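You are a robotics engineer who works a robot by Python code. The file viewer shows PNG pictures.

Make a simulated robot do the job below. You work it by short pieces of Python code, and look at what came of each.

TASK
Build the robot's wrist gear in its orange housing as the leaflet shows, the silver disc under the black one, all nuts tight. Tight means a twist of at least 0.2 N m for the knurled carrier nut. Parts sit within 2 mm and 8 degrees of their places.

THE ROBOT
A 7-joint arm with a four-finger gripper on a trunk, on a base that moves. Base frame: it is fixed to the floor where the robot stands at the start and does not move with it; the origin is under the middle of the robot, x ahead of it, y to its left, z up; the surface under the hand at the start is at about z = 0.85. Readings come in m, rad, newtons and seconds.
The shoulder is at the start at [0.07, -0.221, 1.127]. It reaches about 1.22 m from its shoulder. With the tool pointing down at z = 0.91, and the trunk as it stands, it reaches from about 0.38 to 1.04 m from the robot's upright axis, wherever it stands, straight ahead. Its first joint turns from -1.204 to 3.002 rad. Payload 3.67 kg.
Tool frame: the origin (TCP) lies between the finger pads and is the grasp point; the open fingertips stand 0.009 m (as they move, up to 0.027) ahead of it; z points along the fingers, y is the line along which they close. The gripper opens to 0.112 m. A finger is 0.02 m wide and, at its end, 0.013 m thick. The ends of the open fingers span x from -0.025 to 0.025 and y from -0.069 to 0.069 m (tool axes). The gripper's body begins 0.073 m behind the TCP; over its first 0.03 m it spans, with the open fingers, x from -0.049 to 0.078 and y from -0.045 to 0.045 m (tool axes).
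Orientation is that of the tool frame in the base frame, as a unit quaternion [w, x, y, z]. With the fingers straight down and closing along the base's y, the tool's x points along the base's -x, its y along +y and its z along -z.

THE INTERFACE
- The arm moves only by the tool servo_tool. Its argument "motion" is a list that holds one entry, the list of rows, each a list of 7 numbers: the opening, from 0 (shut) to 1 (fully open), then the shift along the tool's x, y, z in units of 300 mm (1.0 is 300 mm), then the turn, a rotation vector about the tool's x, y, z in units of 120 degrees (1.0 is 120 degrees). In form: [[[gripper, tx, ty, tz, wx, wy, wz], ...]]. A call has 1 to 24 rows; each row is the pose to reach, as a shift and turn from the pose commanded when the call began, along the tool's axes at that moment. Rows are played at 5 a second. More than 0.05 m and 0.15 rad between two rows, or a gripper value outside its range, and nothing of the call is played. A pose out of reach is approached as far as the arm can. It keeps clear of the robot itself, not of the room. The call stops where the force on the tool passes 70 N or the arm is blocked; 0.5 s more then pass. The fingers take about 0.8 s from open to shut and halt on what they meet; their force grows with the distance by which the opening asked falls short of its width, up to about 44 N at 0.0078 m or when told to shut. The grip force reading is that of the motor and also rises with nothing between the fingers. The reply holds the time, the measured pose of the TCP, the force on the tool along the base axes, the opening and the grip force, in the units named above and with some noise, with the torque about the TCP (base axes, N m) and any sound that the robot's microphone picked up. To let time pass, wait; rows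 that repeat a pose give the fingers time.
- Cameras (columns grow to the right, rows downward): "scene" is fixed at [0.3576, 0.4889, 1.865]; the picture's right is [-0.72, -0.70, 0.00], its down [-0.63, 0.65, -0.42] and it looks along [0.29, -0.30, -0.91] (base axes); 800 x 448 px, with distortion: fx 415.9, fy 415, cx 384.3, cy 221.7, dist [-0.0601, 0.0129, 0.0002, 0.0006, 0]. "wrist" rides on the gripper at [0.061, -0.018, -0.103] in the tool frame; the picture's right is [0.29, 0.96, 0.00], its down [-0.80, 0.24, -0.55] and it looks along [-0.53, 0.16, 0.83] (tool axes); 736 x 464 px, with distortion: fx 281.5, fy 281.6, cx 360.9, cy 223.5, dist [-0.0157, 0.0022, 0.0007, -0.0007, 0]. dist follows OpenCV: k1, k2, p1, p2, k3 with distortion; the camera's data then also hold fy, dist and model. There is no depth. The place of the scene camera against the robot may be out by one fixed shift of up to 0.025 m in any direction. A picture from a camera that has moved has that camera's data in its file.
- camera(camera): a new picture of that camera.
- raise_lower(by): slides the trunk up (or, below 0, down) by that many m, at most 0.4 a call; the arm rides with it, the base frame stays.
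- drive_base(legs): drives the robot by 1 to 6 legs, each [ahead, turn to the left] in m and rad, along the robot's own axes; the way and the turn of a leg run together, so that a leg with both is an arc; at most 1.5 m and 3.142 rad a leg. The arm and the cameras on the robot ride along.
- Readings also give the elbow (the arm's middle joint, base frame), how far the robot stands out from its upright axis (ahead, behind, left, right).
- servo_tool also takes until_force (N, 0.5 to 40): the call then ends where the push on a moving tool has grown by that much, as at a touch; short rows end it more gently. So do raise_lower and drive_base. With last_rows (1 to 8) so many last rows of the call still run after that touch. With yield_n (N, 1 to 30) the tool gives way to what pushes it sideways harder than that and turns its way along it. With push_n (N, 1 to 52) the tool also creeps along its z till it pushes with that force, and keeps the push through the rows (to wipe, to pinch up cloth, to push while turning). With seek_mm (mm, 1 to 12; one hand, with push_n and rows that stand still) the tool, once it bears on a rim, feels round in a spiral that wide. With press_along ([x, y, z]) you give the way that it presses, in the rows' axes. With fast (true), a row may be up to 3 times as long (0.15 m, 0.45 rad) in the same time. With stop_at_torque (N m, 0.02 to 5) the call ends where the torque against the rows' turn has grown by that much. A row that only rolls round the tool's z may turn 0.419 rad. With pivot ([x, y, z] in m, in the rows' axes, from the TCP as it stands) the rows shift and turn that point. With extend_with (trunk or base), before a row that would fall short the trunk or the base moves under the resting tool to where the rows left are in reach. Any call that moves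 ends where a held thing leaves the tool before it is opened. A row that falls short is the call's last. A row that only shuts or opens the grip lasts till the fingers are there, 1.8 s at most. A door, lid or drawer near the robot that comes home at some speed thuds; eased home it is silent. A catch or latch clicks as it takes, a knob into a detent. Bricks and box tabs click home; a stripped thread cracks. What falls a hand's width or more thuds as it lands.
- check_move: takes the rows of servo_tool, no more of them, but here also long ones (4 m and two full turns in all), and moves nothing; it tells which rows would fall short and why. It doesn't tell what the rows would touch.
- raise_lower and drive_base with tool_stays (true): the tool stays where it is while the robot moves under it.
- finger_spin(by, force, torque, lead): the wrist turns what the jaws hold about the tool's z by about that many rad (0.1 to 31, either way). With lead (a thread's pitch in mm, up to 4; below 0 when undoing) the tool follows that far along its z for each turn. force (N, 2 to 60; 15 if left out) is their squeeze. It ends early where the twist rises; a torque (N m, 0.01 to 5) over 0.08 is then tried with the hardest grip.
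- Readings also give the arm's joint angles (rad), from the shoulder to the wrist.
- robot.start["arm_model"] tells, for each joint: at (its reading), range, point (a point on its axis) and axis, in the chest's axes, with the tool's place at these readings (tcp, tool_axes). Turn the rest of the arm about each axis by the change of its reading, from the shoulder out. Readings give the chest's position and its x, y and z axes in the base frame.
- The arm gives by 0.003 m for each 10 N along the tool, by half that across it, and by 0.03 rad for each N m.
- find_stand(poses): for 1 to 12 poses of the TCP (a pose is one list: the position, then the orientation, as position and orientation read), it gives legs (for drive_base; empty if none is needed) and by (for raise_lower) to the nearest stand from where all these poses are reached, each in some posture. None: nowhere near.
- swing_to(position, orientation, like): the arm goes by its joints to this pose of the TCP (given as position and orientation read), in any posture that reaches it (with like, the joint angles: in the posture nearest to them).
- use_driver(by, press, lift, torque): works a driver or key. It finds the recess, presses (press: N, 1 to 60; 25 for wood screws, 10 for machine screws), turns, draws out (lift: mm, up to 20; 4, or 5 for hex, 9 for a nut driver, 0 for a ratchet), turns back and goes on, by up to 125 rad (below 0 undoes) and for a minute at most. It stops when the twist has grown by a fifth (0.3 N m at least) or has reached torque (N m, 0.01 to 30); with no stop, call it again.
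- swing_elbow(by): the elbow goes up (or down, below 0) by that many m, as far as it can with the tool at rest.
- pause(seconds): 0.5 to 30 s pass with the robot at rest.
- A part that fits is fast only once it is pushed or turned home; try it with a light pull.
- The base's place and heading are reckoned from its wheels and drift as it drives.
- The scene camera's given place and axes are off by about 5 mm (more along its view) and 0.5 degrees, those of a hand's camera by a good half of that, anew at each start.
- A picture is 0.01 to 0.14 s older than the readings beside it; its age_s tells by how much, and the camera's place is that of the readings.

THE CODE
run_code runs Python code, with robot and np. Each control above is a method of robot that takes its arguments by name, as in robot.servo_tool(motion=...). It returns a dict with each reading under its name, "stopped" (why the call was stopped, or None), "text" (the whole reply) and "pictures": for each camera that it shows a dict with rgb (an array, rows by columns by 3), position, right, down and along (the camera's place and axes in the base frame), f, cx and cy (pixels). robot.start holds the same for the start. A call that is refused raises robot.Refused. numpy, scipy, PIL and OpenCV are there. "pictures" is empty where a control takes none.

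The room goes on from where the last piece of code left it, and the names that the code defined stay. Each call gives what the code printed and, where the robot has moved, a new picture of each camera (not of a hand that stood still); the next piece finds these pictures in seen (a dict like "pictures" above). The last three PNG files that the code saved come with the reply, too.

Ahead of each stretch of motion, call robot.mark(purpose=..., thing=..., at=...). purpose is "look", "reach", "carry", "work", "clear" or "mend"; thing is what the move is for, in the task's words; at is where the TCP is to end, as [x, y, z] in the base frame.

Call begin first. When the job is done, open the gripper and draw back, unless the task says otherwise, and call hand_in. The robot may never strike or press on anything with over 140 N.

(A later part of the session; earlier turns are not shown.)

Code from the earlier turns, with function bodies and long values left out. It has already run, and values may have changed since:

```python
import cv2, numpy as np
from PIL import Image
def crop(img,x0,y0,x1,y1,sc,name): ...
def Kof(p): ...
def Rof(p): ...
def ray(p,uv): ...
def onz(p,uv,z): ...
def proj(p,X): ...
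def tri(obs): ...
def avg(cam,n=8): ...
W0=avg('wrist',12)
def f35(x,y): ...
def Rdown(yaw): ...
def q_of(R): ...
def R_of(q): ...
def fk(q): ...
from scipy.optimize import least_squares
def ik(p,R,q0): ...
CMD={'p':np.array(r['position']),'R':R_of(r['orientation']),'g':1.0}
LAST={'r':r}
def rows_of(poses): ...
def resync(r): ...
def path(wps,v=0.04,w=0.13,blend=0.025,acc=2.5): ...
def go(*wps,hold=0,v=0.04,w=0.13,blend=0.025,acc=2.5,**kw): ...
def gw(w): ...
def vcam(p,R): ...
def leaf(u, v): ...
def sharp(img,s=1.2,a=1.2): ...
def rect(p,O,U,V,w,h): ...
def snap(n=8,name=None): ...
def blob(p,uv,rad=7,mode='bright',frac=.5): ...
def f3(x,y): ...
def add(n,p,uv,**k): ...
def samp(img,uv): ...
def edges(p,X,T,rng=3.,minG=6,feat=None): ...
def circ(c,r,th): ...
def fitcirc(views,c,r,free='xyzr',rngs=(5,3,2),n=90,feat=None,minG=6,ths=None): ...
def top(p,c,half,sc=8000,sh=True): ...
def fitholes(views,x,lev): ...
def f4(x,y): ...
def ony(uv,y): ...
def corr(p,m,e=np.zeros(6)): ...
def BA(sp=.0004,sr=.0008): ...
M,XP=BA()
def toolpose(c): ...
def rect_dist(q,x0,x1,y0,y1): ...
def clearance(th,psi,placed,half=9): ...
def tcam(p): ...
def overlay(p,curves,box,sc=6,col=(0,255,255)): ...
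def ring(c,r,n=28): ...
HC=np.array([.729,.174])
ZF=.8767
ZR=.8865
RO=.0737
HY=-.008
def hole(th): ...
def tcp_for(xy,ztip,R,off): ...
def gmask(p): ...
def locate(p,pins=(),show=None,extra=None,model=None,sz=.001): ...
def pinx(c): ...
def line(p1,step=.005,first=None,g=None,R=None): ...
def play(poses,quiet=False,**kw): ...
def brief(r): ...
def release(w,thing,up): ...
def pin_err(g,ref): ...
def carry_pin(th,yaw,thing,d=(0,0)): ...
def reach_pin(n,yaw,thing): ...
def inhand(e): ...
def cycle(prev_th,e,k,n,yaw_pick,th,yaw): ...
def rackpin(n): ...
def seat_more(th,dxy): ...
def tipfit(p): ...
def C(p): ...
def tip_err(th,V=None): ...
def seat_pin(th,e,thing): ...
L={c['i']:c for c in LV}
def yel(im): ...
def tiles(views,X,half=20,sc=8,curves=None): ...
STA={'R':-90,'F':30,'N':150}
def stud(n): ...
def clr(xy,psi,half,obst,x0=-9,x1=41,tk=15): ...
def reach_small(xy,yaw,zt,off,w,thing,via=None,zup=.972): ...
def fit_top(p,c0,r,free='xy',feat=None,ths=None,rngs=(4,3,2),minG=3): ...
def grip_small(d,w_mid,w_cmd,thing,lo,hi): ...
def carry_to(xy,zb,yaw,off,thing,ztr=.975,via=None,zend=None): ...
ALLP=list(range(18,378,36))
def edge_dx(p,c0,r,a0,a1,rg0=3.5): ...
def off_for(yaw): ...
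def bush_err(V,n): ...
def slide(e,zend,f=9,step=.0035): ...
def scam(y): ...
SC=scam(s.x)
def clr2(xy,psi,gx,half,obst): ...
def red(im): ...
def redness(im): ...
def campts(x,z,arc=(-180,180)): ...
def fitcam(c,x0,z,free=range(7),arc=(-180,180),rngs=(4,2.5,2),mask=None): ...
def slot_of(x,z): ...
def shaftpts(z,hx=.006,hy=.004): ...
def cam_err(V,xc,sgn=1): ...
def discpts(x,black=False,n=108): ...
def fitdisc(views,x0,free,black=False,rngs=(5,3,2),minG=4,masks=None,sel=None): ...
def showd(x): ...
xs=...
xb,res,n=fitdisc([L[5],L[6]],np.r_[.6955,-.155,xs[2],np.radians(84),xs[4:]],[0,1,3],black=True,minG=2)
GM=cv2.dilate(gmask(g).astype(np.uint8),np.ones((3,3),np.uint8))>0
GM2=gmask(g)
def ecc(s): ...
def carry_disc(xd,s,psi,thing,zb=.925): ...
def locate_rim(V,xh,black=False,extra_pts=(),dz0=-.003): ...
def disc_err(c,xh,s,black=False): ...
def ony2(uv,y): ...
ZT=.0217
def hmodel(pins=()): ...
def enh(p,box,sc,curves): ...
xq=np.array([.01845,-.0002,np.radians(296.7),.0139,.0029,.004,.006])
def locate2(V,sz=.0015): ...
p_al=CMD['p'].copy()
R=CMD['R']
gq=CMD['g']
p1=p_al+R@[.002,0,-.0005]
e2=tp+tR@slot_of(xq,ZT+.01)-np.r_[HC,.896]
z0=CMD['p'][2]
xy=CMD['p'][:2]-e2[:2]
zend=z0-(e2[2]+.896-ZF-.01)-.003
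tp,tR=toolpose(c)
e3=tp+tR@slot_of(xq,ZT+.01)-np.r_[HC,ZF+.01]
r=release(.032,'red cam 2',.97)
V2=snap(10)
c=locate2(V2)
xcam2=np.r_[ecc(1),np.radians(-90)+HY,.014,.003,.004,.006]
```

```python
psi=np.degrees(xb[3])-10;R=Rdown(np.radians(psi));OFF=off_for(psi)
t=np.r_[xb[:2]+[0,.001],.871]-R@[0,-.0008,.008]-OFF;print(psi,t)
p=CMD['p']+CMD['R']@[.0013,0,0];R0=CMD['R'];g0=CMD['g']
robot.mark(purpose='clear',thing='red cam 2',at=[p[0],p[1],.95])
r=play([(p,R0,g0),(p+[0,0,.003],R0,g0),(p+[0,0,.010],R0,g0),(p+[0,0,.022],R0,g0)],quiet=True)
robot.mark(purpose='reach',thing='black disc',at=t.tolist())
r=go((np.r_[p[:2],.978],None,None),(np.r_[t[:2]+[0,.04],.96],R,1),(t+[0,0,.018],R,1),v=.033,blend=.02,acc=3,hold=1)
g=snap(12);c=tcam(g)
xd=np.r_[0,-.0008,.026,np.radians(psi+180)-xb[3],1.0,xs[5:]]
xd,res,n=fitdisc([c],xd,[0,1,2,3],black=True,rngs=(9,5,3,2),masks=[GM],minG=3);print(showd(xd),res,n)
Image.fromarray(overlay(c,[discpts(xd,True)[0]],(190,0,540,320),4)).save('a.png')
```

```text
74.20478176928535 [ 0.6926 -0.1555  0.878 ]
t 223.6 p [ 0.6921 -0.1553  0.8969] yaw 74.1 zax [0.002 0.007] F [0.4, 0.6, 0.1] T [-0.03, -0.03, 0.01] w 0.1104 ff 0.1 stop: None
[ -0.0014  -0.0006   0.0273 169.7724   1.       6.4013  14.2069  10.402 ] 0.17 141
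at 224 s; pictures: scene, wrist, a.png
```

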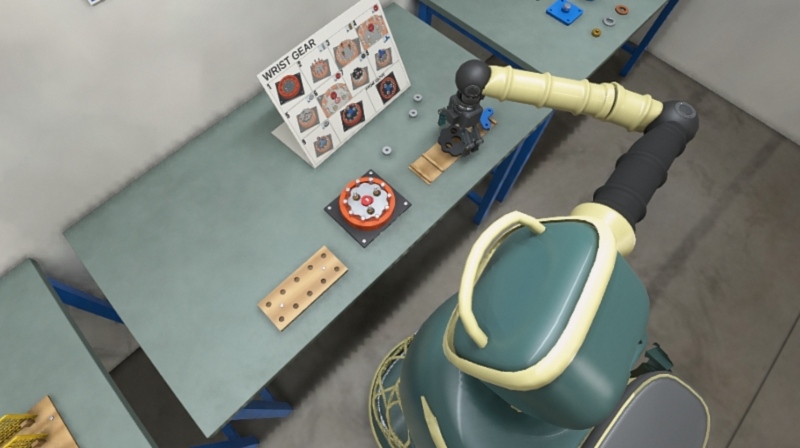

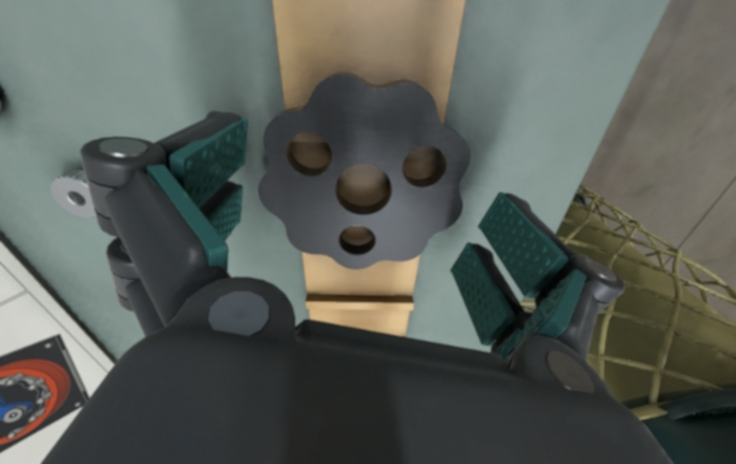

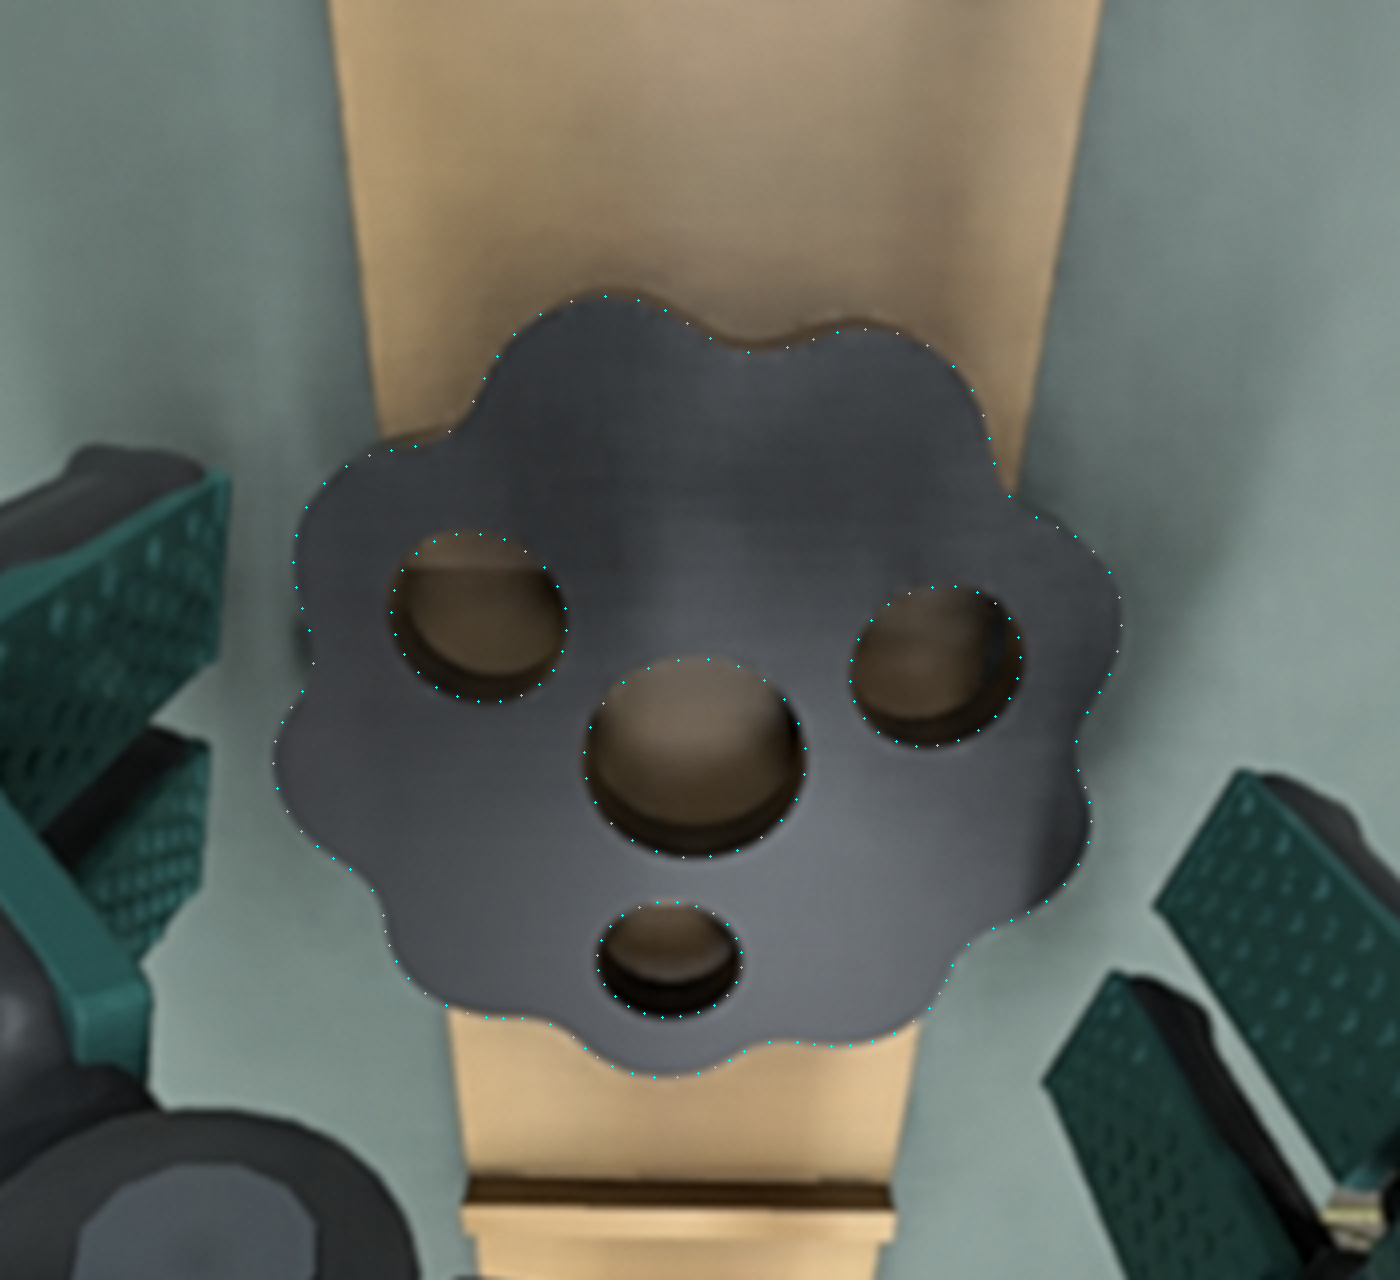

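```python
R=CMD['R'];p=CMD['p']+R@[xd[0]*.6,xd[1]+.001,xd[2]-.0077]
r=play(line(p,.0045),until_force=5);assert not r['stopped']
g=snap(8);c=tcam(g)
xd2,res,n=fitdisc([c],np.r_[0,-.0008,.0075,xd[3:]],[0,1,2,3],black=True,rngs=(6,3,2),masks=[GM],minG=3);print(showd(xd2),res,n)
d=np.array([xd2[0],xd2[1]+.0008,xd2[2]-.0076]);print(d*1000);assert np.abs(d).max()<.0025
rows=[(p+R@d*.8,R,1)] if np.abs(d).max()>.0006 else []
pp=rows[0][0] if rows else p
r=play(rows+[(pp,R,gw(.095))])
g=snap(10);c=tcam(g)
xd2,res,n=fitdisc([c],np.r_[0,-.0007,.0075,xd[3:]],[0,1,2,3],black=True,rngs=(5,3,2),masks=[GM2],minG=3);print(showd(xd2),res,n)
Image.fromarray(overlay(c,[discpts(xd2,True)[0]],(190,60,540,330),3)).save('a.png');print(r['elbow'],r['joint angles'])
```

```text
t 225.1 p [ 0.691  -0.154   0.8765] yaw 74.1 zax [0.002 0.007] F [-0.2, -0.2, -0.4] T [0.02, -0.02, 0.01] w 0.1104 ff 0.0 stop: None
[ -0.0002  -0.0014   0.0073 169.7751   1.       6.4013  14.2069  10.402 ] 0.23 158
[-0.2021 -0.5878 -0.3427]
t 226.4 p [ 0.6915 -0.154   0.8765] yaw 74.2 zax [-0.002  0.003] F [1.1, 0.3, -0.1] T [-0.08, 0.12, 0.03] w 0.1058 ff 44.0 stop: None
    mean force: [-0.03, -0.09, 0.37]
[ -0.0003  -0.0006   0.0071 169.9652   1.       6.4013  14.2069  10.402 ] 0.18 131
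[0.2818, -0.4039, 1.0928] [2.62, 1.648, 0.492, 2.231, -1.641, -1.587, -0.668]
at 226 s; pictures: scene, wrist, a.png
```

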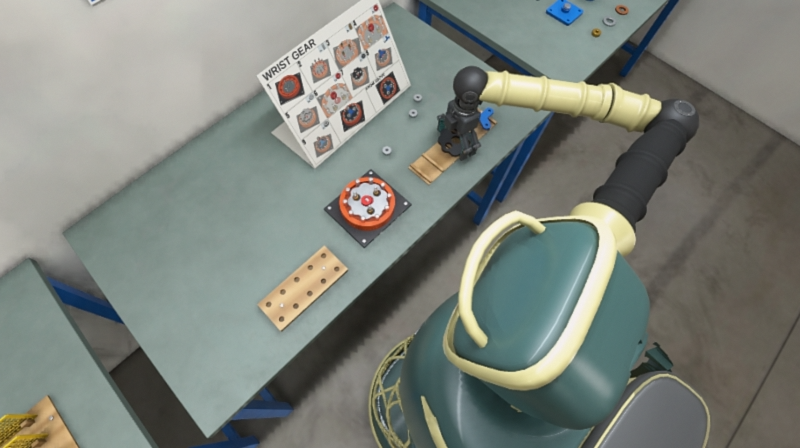

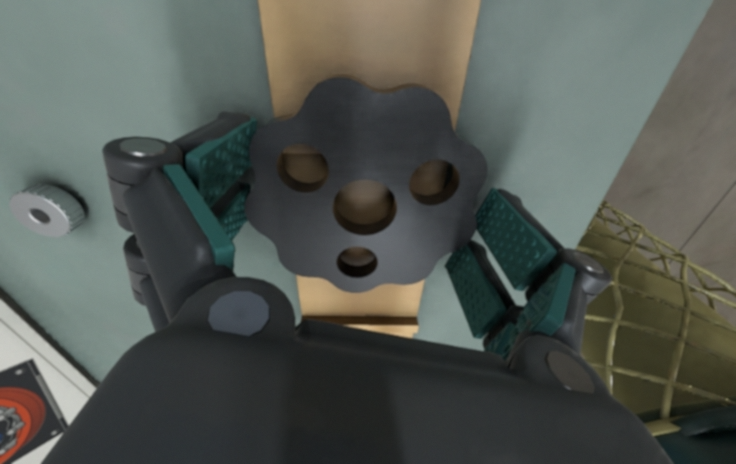

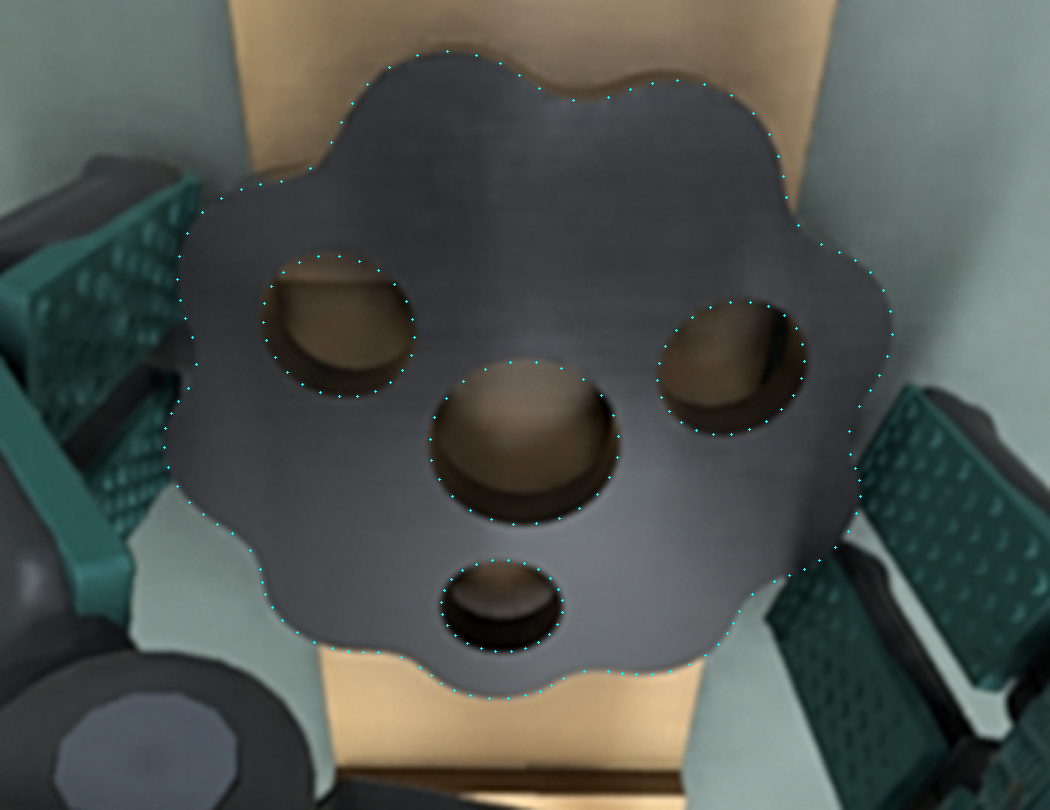

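```python
psi=30+np.degrees(HY)-180+np.degrees(xd2[3]);print(psi)
OFF=off_for(psi)+[-.0005,0,-.002]
V=carry_disc(xd2,1,psi,'black disc')
xh,res,n=fitdisc([tcam(V)],xd2,[0,1,2,3],black=True,rngs=(3,2),masks=[GM2],minG=3);print(showd(xh),res,n)
c=locate_rim(V,xh,black=True,dz0=0);e,da=disc_err(c,xh,1)
Image.fromarray(overlay(c,[ring(np.r_[HC,ZR],RO,120)]+[ring(np.r_[stud(n),.919],.0032) for n in STA]+[ring(np.r_[hole(t),.9045],.0048) for t in ALLP[4:8]],(220,0,520,300),4.5)).save('a.png');print(LAST['r']['elbow'])
```

```text
19.50621189442265
t 232.0 p [0.7283 0.1785 0.9439] yaw 19.7 zax [-0.003  0.004] F [1.1, -0.4, -4.8] T [0.02, 0.02, -0.02] w 0.1058 ff 43.8 stop: None
    mean force: [0.1, 0.07, -5.27]
[ -0.0003  -0.0004   0.0072 170.0456   1.       6.4013  14.2069  10.402 ] 0.31 116
(array([0.345 , 0.3151, 2.0647]), 76, 0.06) xy err [0.2309 0.4488] bottom z 0.9269 dang 0.09 tool z 0.9441
[0.5735, -0.2199, 1.382]
at 232 s; pictures: scene, wrist, a.png
```

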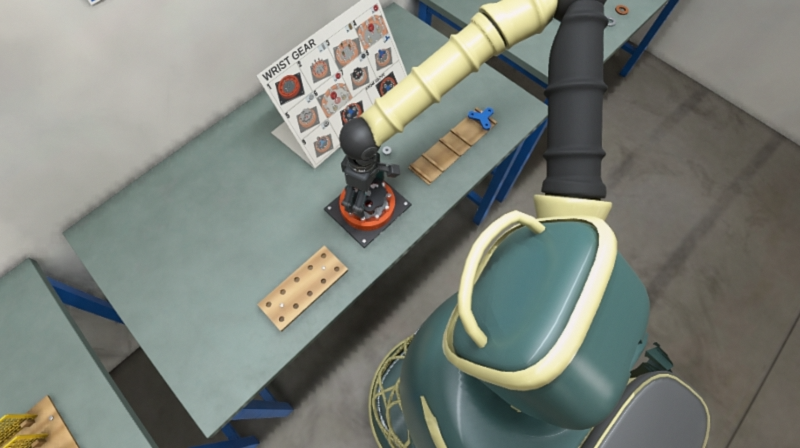

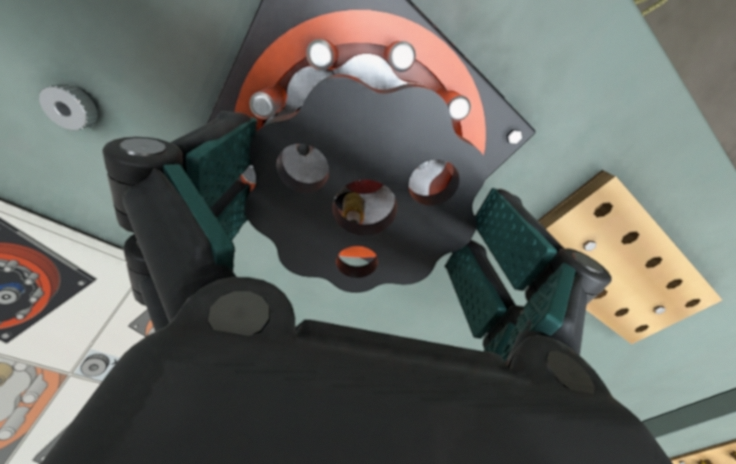

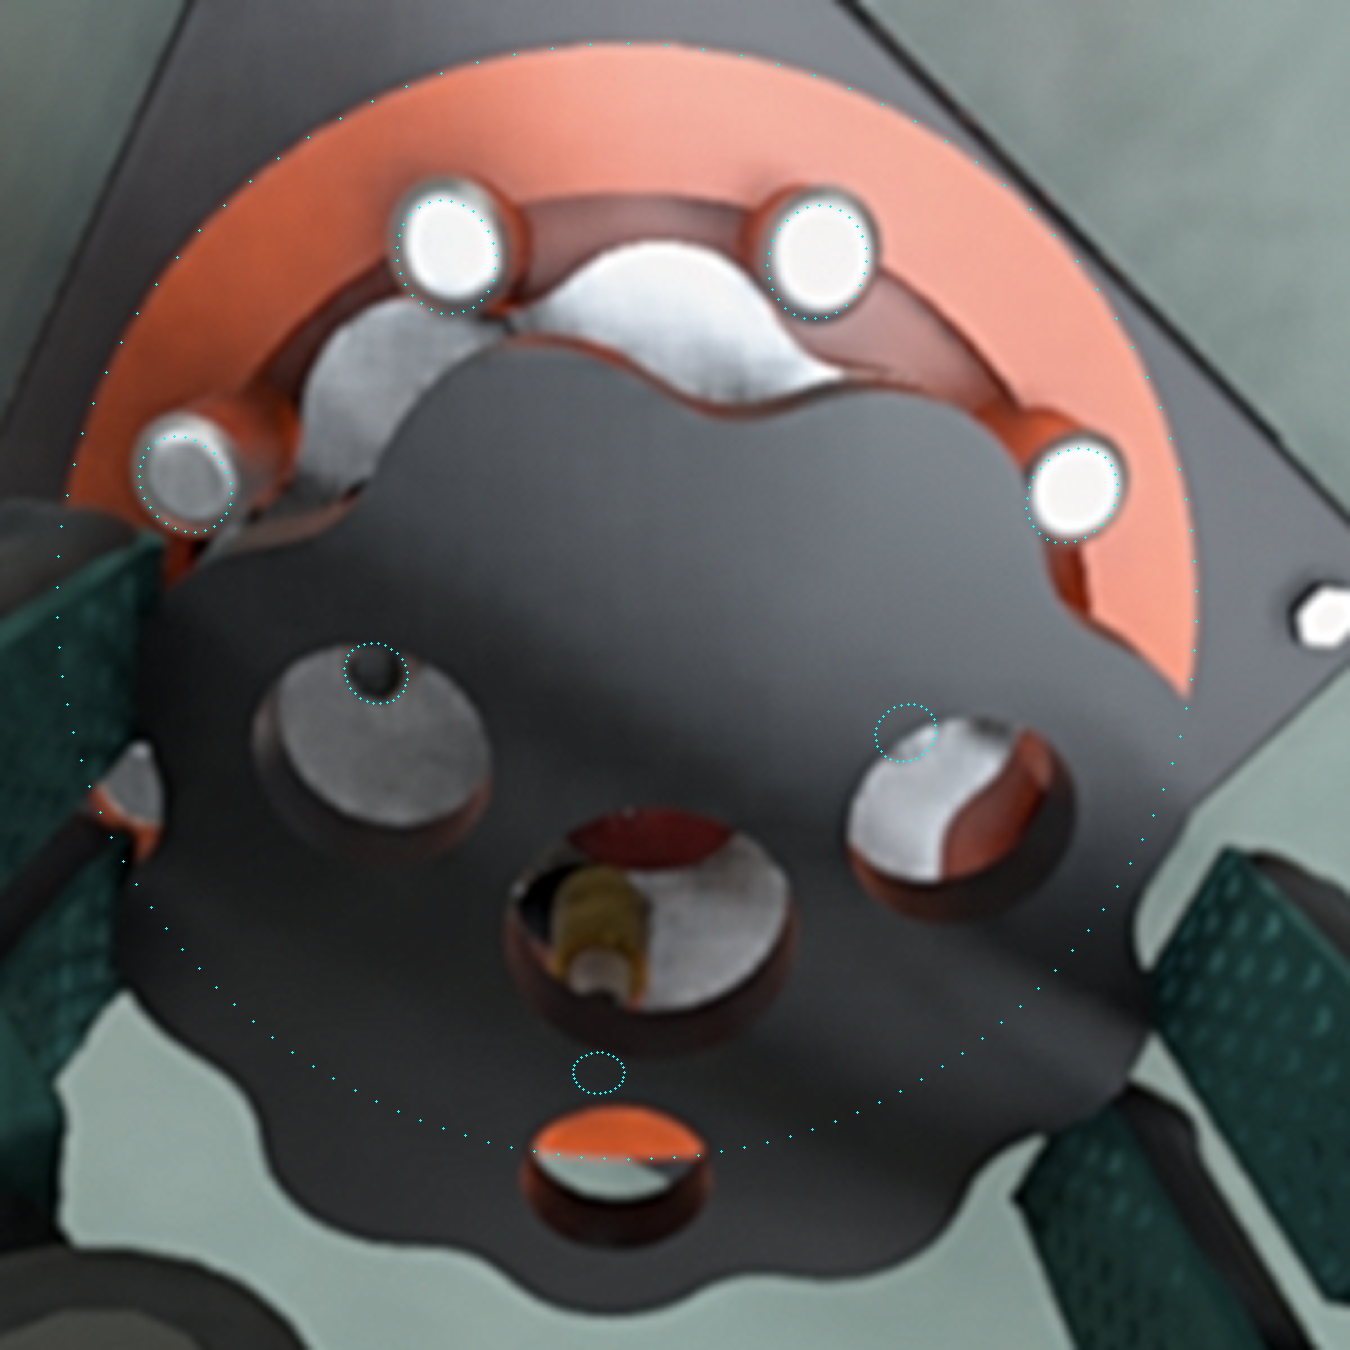

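```python
z0=CMD['p'][2]
r=slide(e,z0-(e[2]-.9005),f=3.5,step=.003)
V2=snap(10)
xh2,res,n=fitdisc([tcam(V2)],xh,[0,1,2,3],black=True,rngs=(3,2),masks=[GM2],minG=3);print(showd(xh2),res,n)
c=locate_rim(V2,xh2,black=True,dz0=.002);e2,da=disc_err(c,xh2,1)
Image.fromarray(overlay(c,[ring(np.r_[HC,ZR],RO,120)]+[ring(np.r_[stud(n),.919],.0032) for n in STA],(200,0,540,310),4)).save('a.png')
```

```text
t 234.6 p [0.7282 0.1771 0.9201] yaw 19.7 zax [-0.003  0.004] F [0.4, 0.1, -5.5] T [-0.01, 0.0, -0.02] w 0.1058 ff 44.2 stop: stopped in row 10: the force on the tool changed by as much as was ask
[ -0.0002  -0.0005   0.0072 170.1404   1.       6.4013  14.2069  10.402 ] 0.28 111
(array([ 0.3418, -0.2072,  2.2228]), 90, 0.07) xy err [-0.0286 -0.5996] bottom z 0.9034 dang 0.08 tool z 0.9206
at 235 s; pictures: scene, wrist, a.png
```

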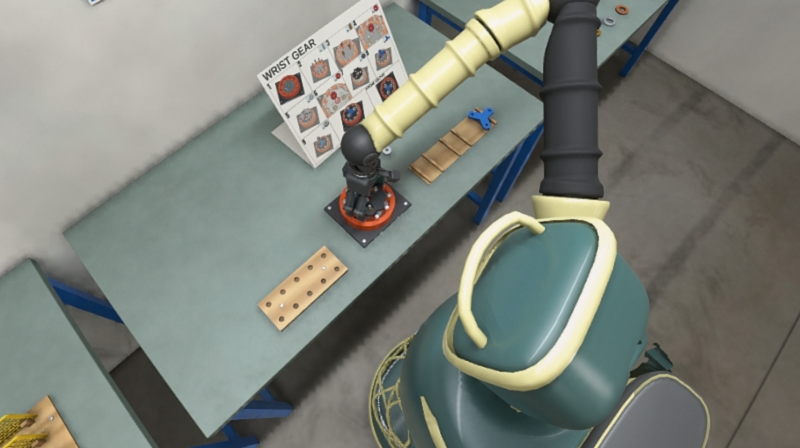

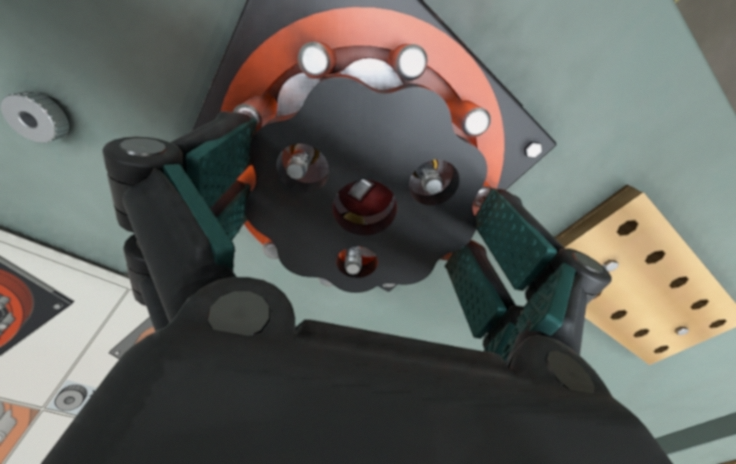

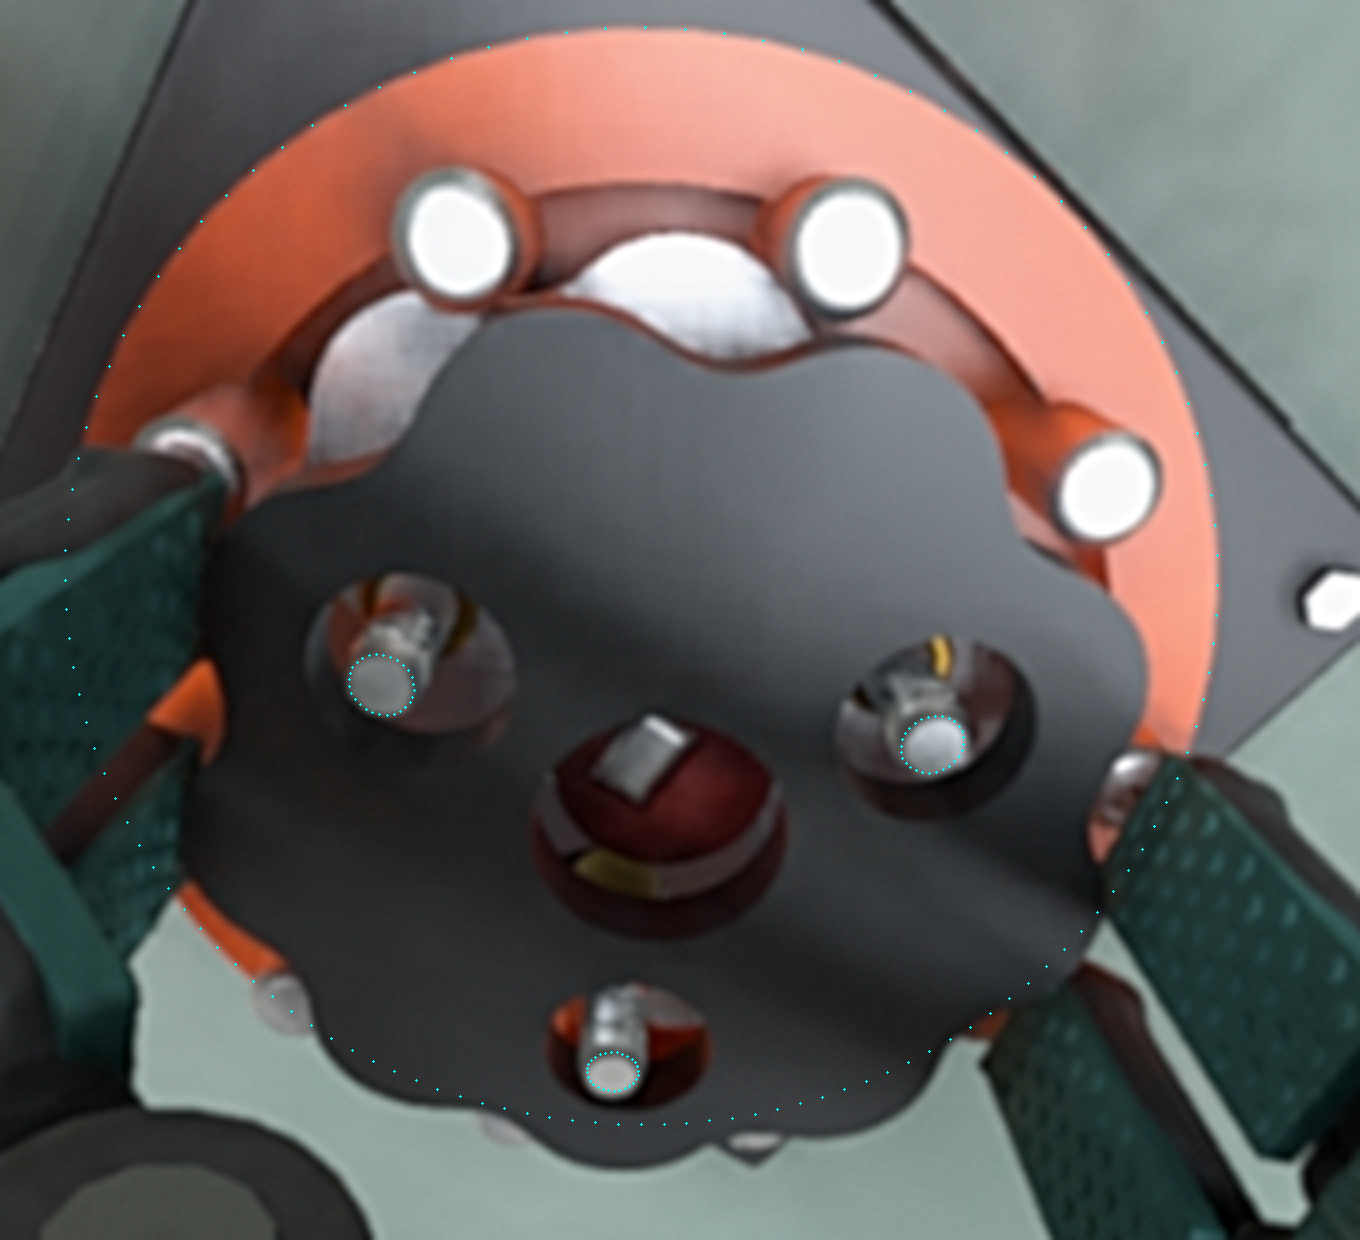

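```python
p=CMD['p']+[0,.0005,0]
robot.mark(purpose='clear',thing='black disc',at=p.tolist())
r=play([(p,CMD['R'],CMD['g']),(p,CMD['R'],CMD['g']),(p,CMD['R'],1)])
V2=snap(10);OFF=off_for(20)
c=locate_rim(V2,xh2*[1,1,0,1,1,1,1,1]+[0,0,.025,0,0,0,0,0],black=True,dz0=0);print(c['fit'])
xw=np.r_[ecc(1),ZF+.02,np.radians(30)+HY,1.004,xs[5:]]
x,res,n=fitdisc([c],xw,[0,1,2,3],black=True,masks=[GM],minG=3);print((x[:2]-ecc(1))*1000,(x[2]-ZF)*1000,np.degrees(x[3]-HY),res,n)
Image.fromarray(overlay(c,[ring(np.r_[HC,ZR],RO,120),discpts(xw,True)[0]],(200,0,540,310),4)).save('a.png')
S2=dict(SC);S2['rgb']=avg('scene',16)['rgb']
Image.fromarray(np.hstack([top(S2,[.695,-.285,.869],.065,6000),top(corr(W0,M),[.70,-.275,.869],.065,6000),top(L[5],[.695,-.285,.869],.065,6000)])).save('b.png')
```

```text
t 236.1 p [0.728  0.1774 0.9198] yaw 19.7 zax [-0.003  0.004] F [-0.9, -0.7, 0.6] T [0.01, 0.0, -0.03] w 0.1119 ff 0.0 stop: None
    mean force: [0.0, 0.17, -0.63]
(array([-0.4073, -0.2219, -0.173 ]), 140, 0.08)
[0.4698 0.2983] 19.341534949751882 30.927796337535867 0.36 133
at 236 s; pictures: scene, wrist, a.png
```

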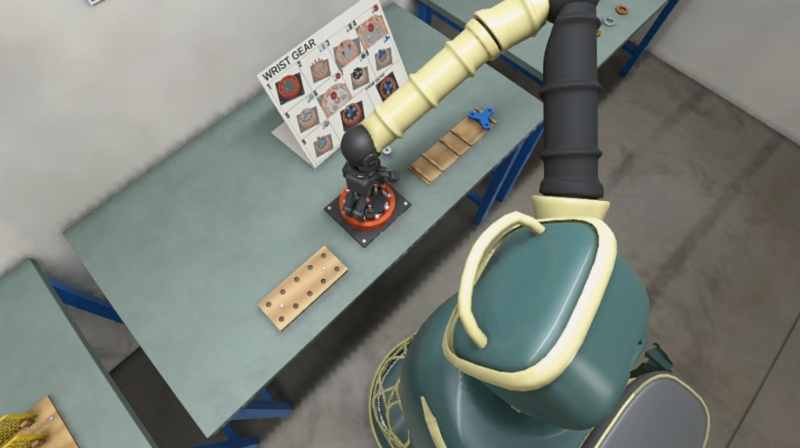

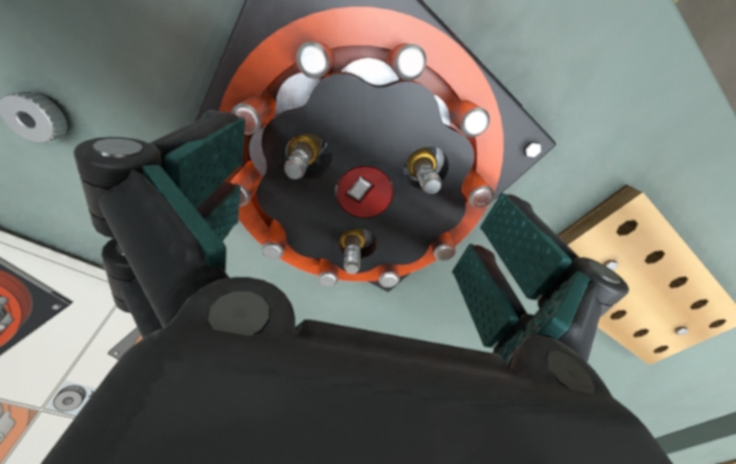

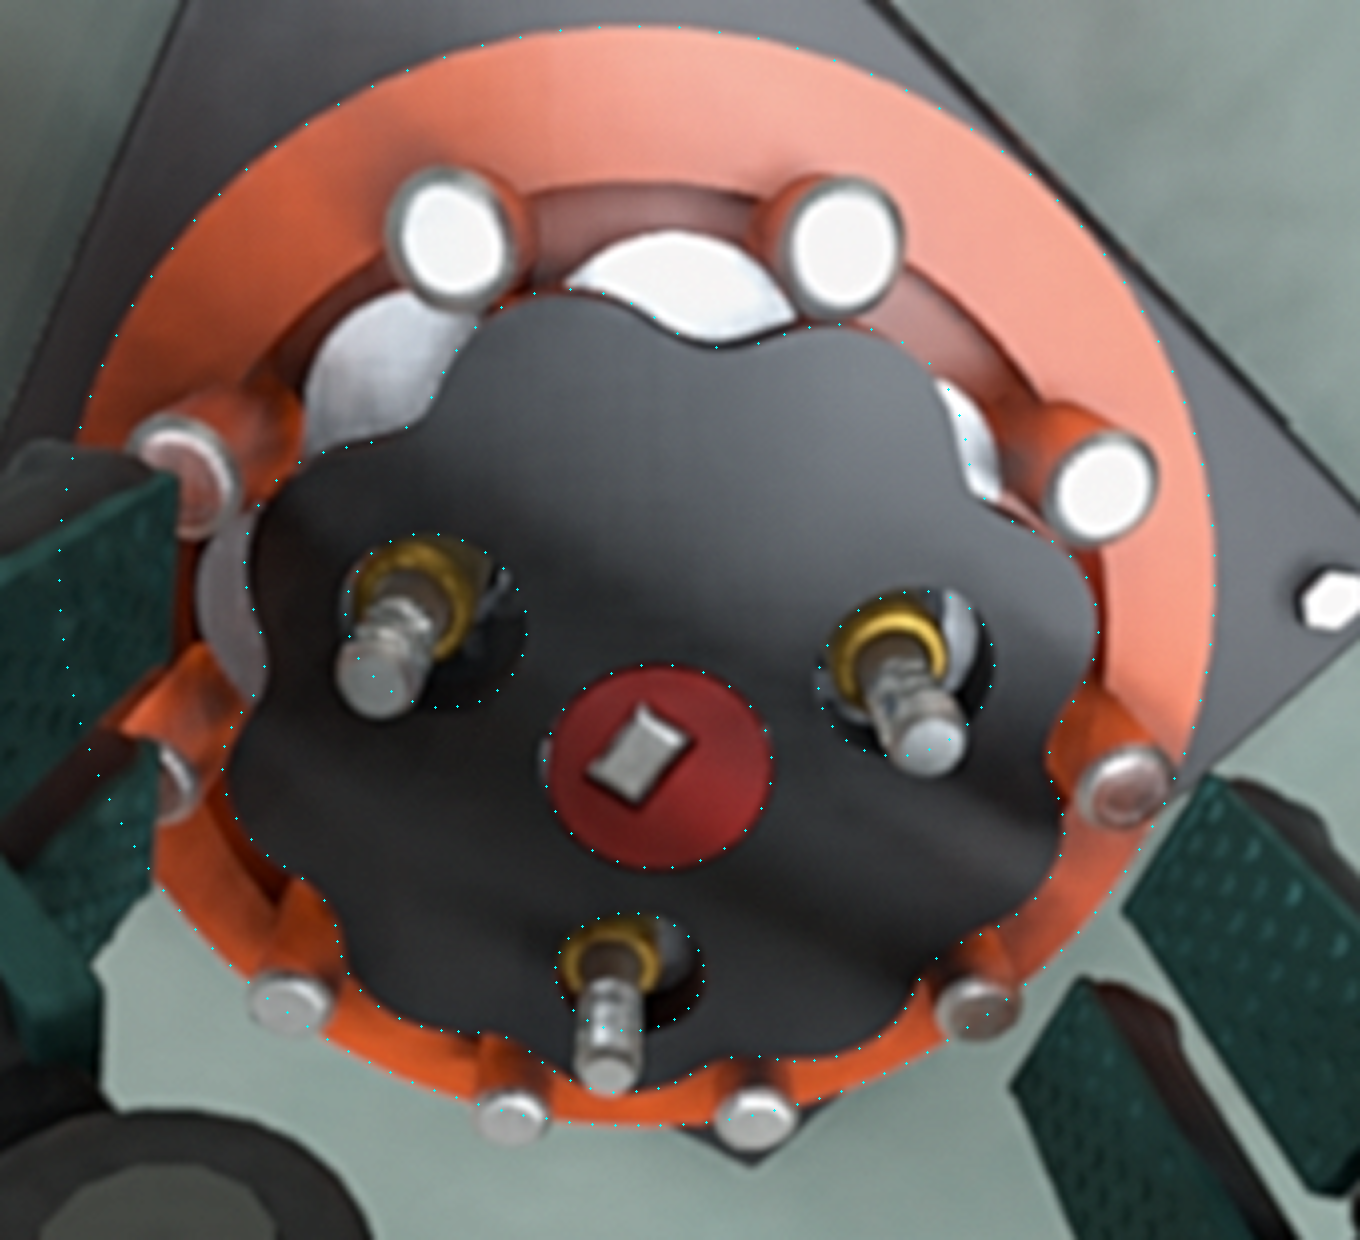

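View /workdir/runs/start0/b.png

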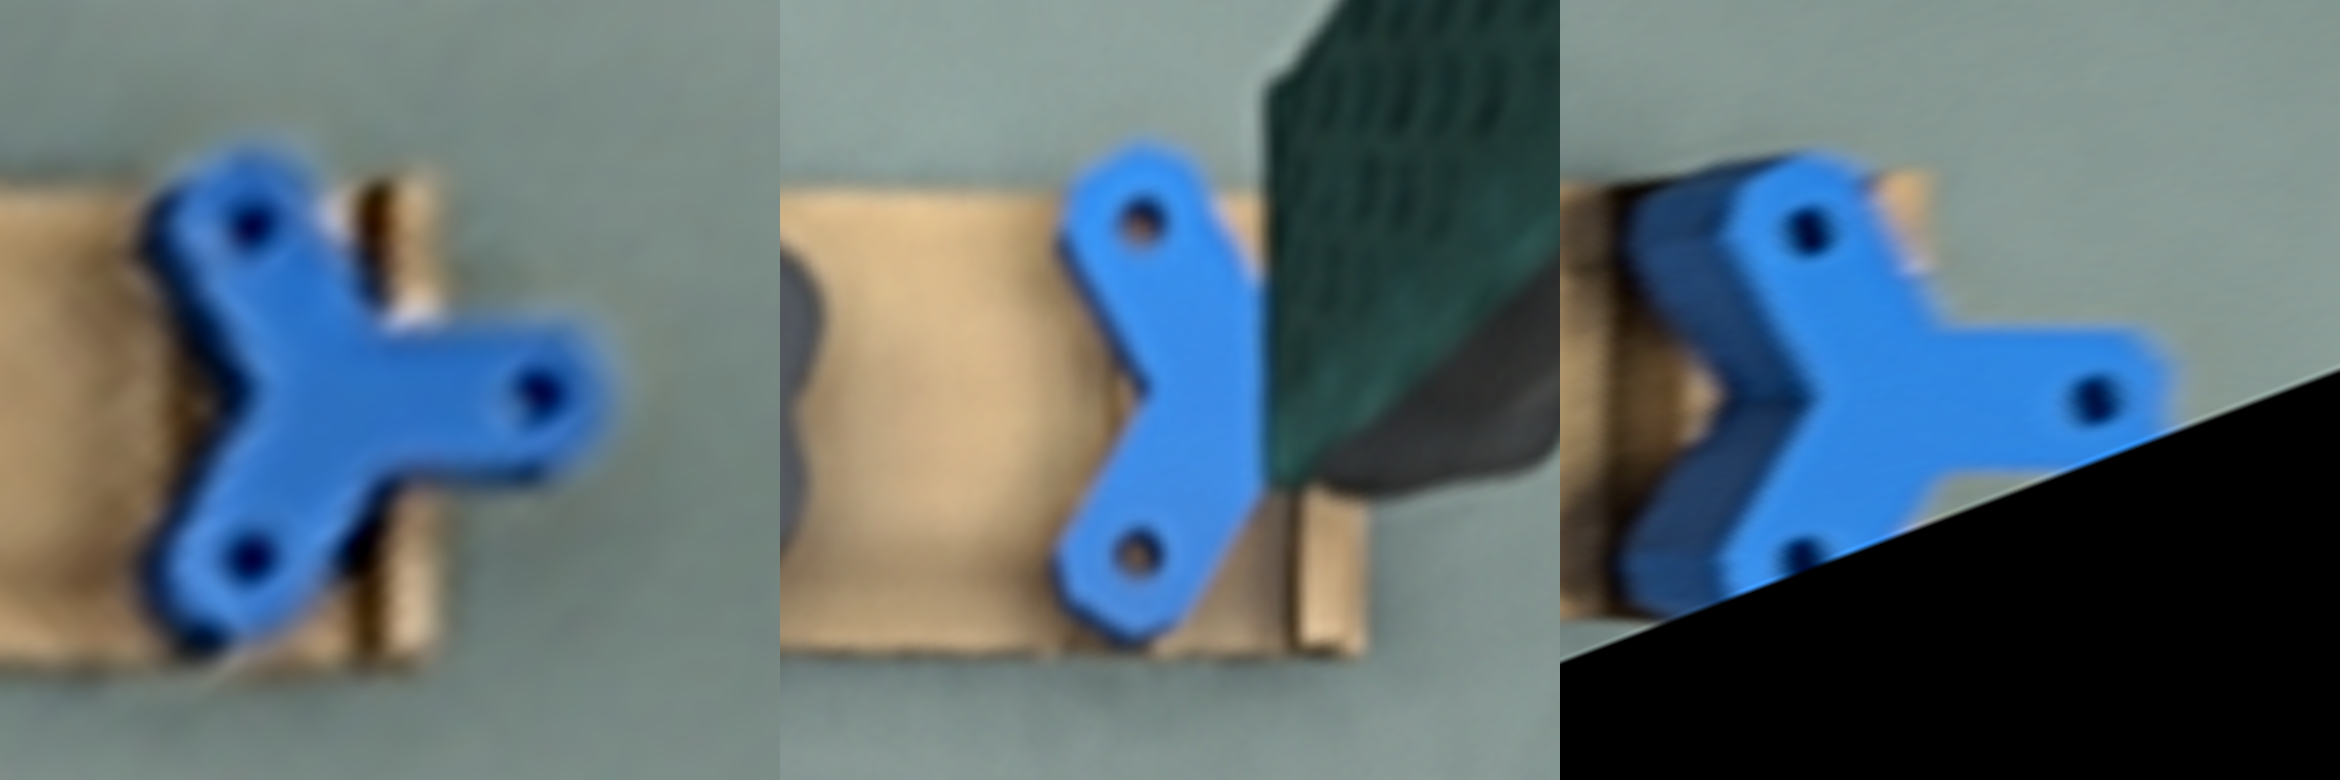

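```python
def carpts(x):
    """x: cx,cy,z,angle of an arm,half width,hole r,tip"""
    PP=[];DD=[];w=x[4]
    for a in x[3]+np.radians([0,120,240]):
        u=np.array([np.cos(a),np.sin(a)]);v=np.array([-u[1],u[0]]);t=np.linspace(.011,.034,8)[:,None]
        for s in(-1,1): PP.append(t*u+s*w*v);DD.append(np.tile(u,(8,1)))
        PP.append(x[6]*u+np.linspace(-.003,.003,3)[:,None]*v);DD.append(np.tile(v,(3,1)))
        th=np.linspace(0,2*np.pi,16,endpoint=False);PP.append(.032*u+x[5]*np.c_[np.cos(th),np.sin(th)]);DD.append(np.c_[-np.sin(th),np.cos(th)])
    P=np.vstack(PP)+x[:2];D=np.vstack(DD);return np.c_[P,np.full(len(P),x[2])],np.c_[D,np.zeros(len(D))]
CSC=np.array([1e3,1e3,1e3,50,1e3,1e3,1e3])
def blue(im): return im[...,2]-.6*im[...,0]
def fitcar(c,x0,free,rngs=(6,3,2),mask=None,sel=None):
    x=np.array(x0,float);free=list(free)
    for rg in rngs:
        X,T=carpts(x);e_,n,ok=edges(c,X,T,rg,5,blue)
        if mask is not None:
            ui=np.clip(e_.round().astype(int),0,[735,463]);ok&=~mask[ui[:,1],ui[:,0]]
        if sel is not None: ok&=sel(X)
        def f(y):
            q=x.copy();q[free]=y/CSC[free];return ((proj(c,carpts(q)[0])-e_)*n).sum(1)[ok]
        s=least_squares(f,x[free]*CSC[free],loss='cauchy',f_scale=.3);x[free]=s.x/CSC[free]
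    return x,round(float(np.median(abs(s.fun))),2),int(ok.sum())
def showc(x): return x*[1e3,1e3,1e3,57.296,1e3,1e3,1e3]
psi=29.5;R=Rdown(np.radians(psi));OFF=off_for(psi)+[.001,0,0]
KT=np.array([.034,0,.0215]);t=np.array([.6945,-.278,.867])-R@KT-OFF
robot.mark(purpose='reach',thing='blue carrier',at=t.tolist())
r=go((np.r_[CMD['p'][:2],.965],None,1),(np.r_[HC[0]-.005,.06,.97],None,gw(.09)),(np.r_[t[:2]+[0,.04],.96],R,gw(.04)),(t+[0,0,.025],R,gw(.038)),v=.036,blend=.025,acc=3,hold=1)
g=snap(12);c=tcam(g)
xk,res,n=fitcar(c,[.034,0,.0465,np.pi,.012,.0043,.044],[0,1,3],rngs=(10,6,3));xk,res,n=fitcar(c,xk,range(7),rngs=(3,2));print(showc(xk),res,n)
Image.fromarray(overlay(c,[carpts(xk)[0]],(260,0,500,240),5)).save('a.png')
```

```text
t 240.2 p [ 0.7231 -0.2593  0.9123] yaw 29.7 zax [0.005 0.003] F [0.7, 0.2, 0.7] T [-0.04, 0.03, 0.01] w 0.0375 ff 0.0 stop: None
[ 34.1414  -0.456   44.5541 180.4108  12.1571   4.1973  44.0083] 0.13 103
at 240 s; pictures: scene, wrist, a.png
```

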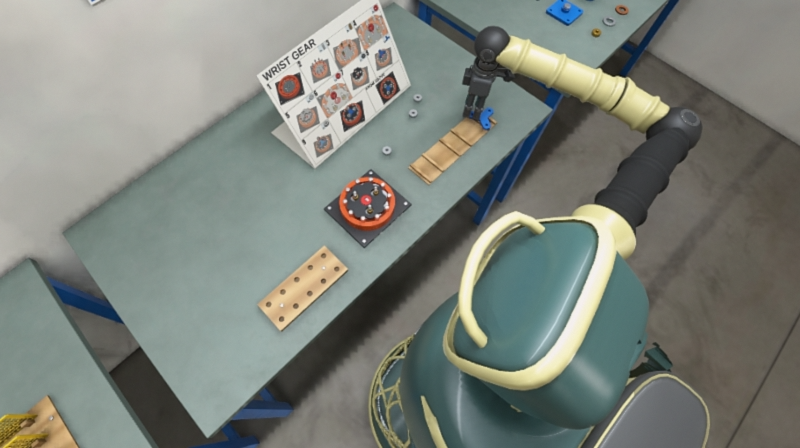

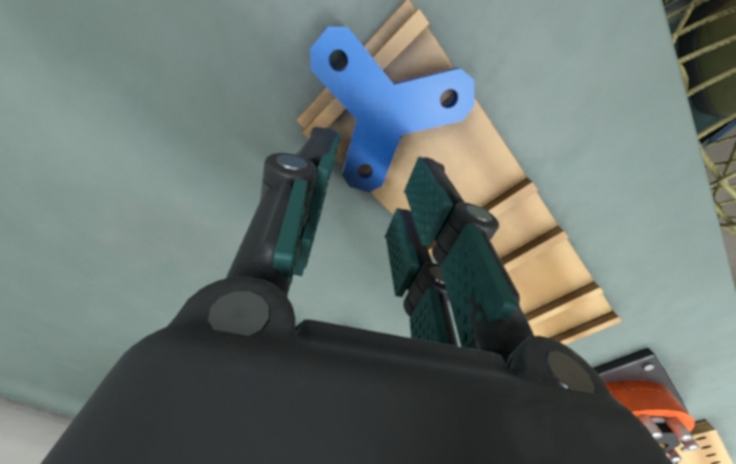

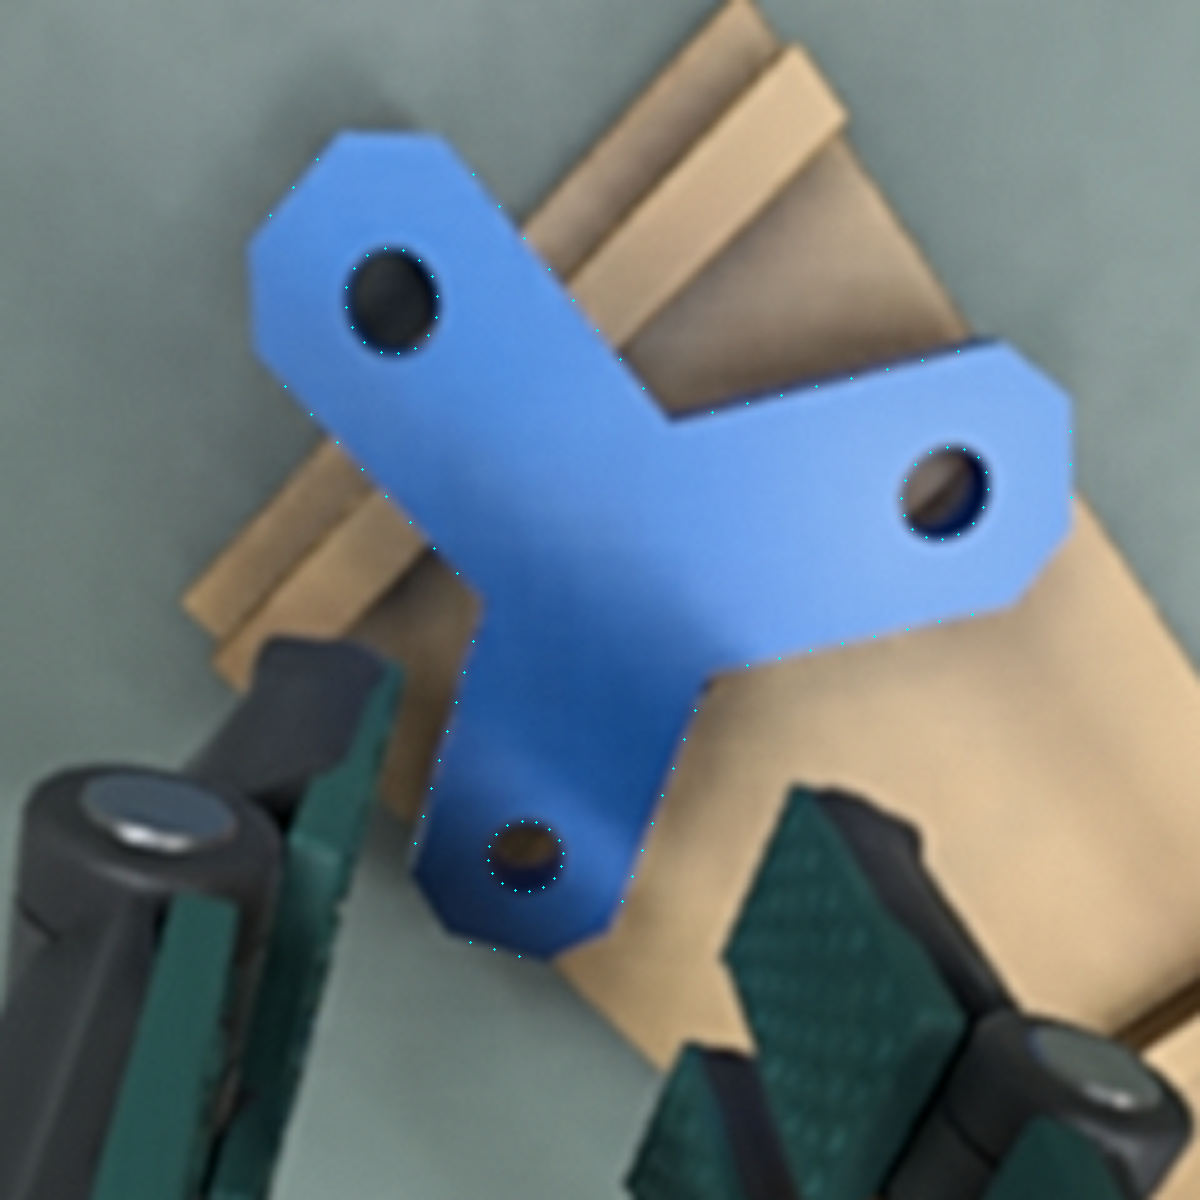

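```python
R=Rdown(np.radians(psi-.4));p=CMD['p']+CMD['R']@(xk[:3]-KT)
r=play(line(p,.0045,R=R,g=gw(.034)),until_force=4);assert not r['stopped']
g=snap(8);xk2,res,n=fitcar(tcam(g),np.r_[KT,np.pi,xk[4:]],[0,1,2,3],rngs=(5,3,2),mask=gmask(g)&(g['rgb'][...,2]<90));print(showc(xk2),res,n)
d=np.r_[0,xk2[1],xk2[2]-KT[2]];print(d*1000);assert np.abs(d).max()<.0025
rows=[(p+R@d*.8,R,gw(.03))] if np.abs(d).max()>.0006 else []
pp=rows[0][0] if rows else p
r=play(rows+[(pp,R,gw(.015))])
g=snap(10);xk2,res,n=fitcar(tcam(g),np.r_[xk2[0],0,KT[2],np.pi,xk[4:]],[0,1,2,3],rngs=(4,3,2),sel=lambda X:(X[:,0]>.026)|(np.abs(X[:,1])<.006));print(showc(xk2),res,n)
Image.fromarray(overlay(tcam(g),[carpts(xk2)[0]],(260,0,520,250),4.5)).save('a.png')
```

```text
t 241.8 p [ 0.7212 -0.261   0.8902] yaw 29.2 zax [0.002 0.007] F [0.0, 0.3, 0.7] T [-0.02, -0.01, 0.01] w 0.0336 ff 0.6 stop: None
[ 33.262    0.2739  21.6569 179.8841  12.1571   4.1973  44.0083] 0.13 75
[0.     0.2739 0.1569]
t 243.0 p [ 0.722  -0.2606  0.8895] yaw 29.2 zax [-0.002  0.001] F [1.4, -0.1, -0.6] T [0.02, 0.01, 0.01] w 0.024 ff 36.4 stop: None
    mean force: [0.06, -0.11, -0.03]
[ 34.0717   0.2344  21.5981 180.0997  12.1571   4.1973  44.0083] 0.15 82
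at 243 s; pictures: scene, wrist, a.png
```

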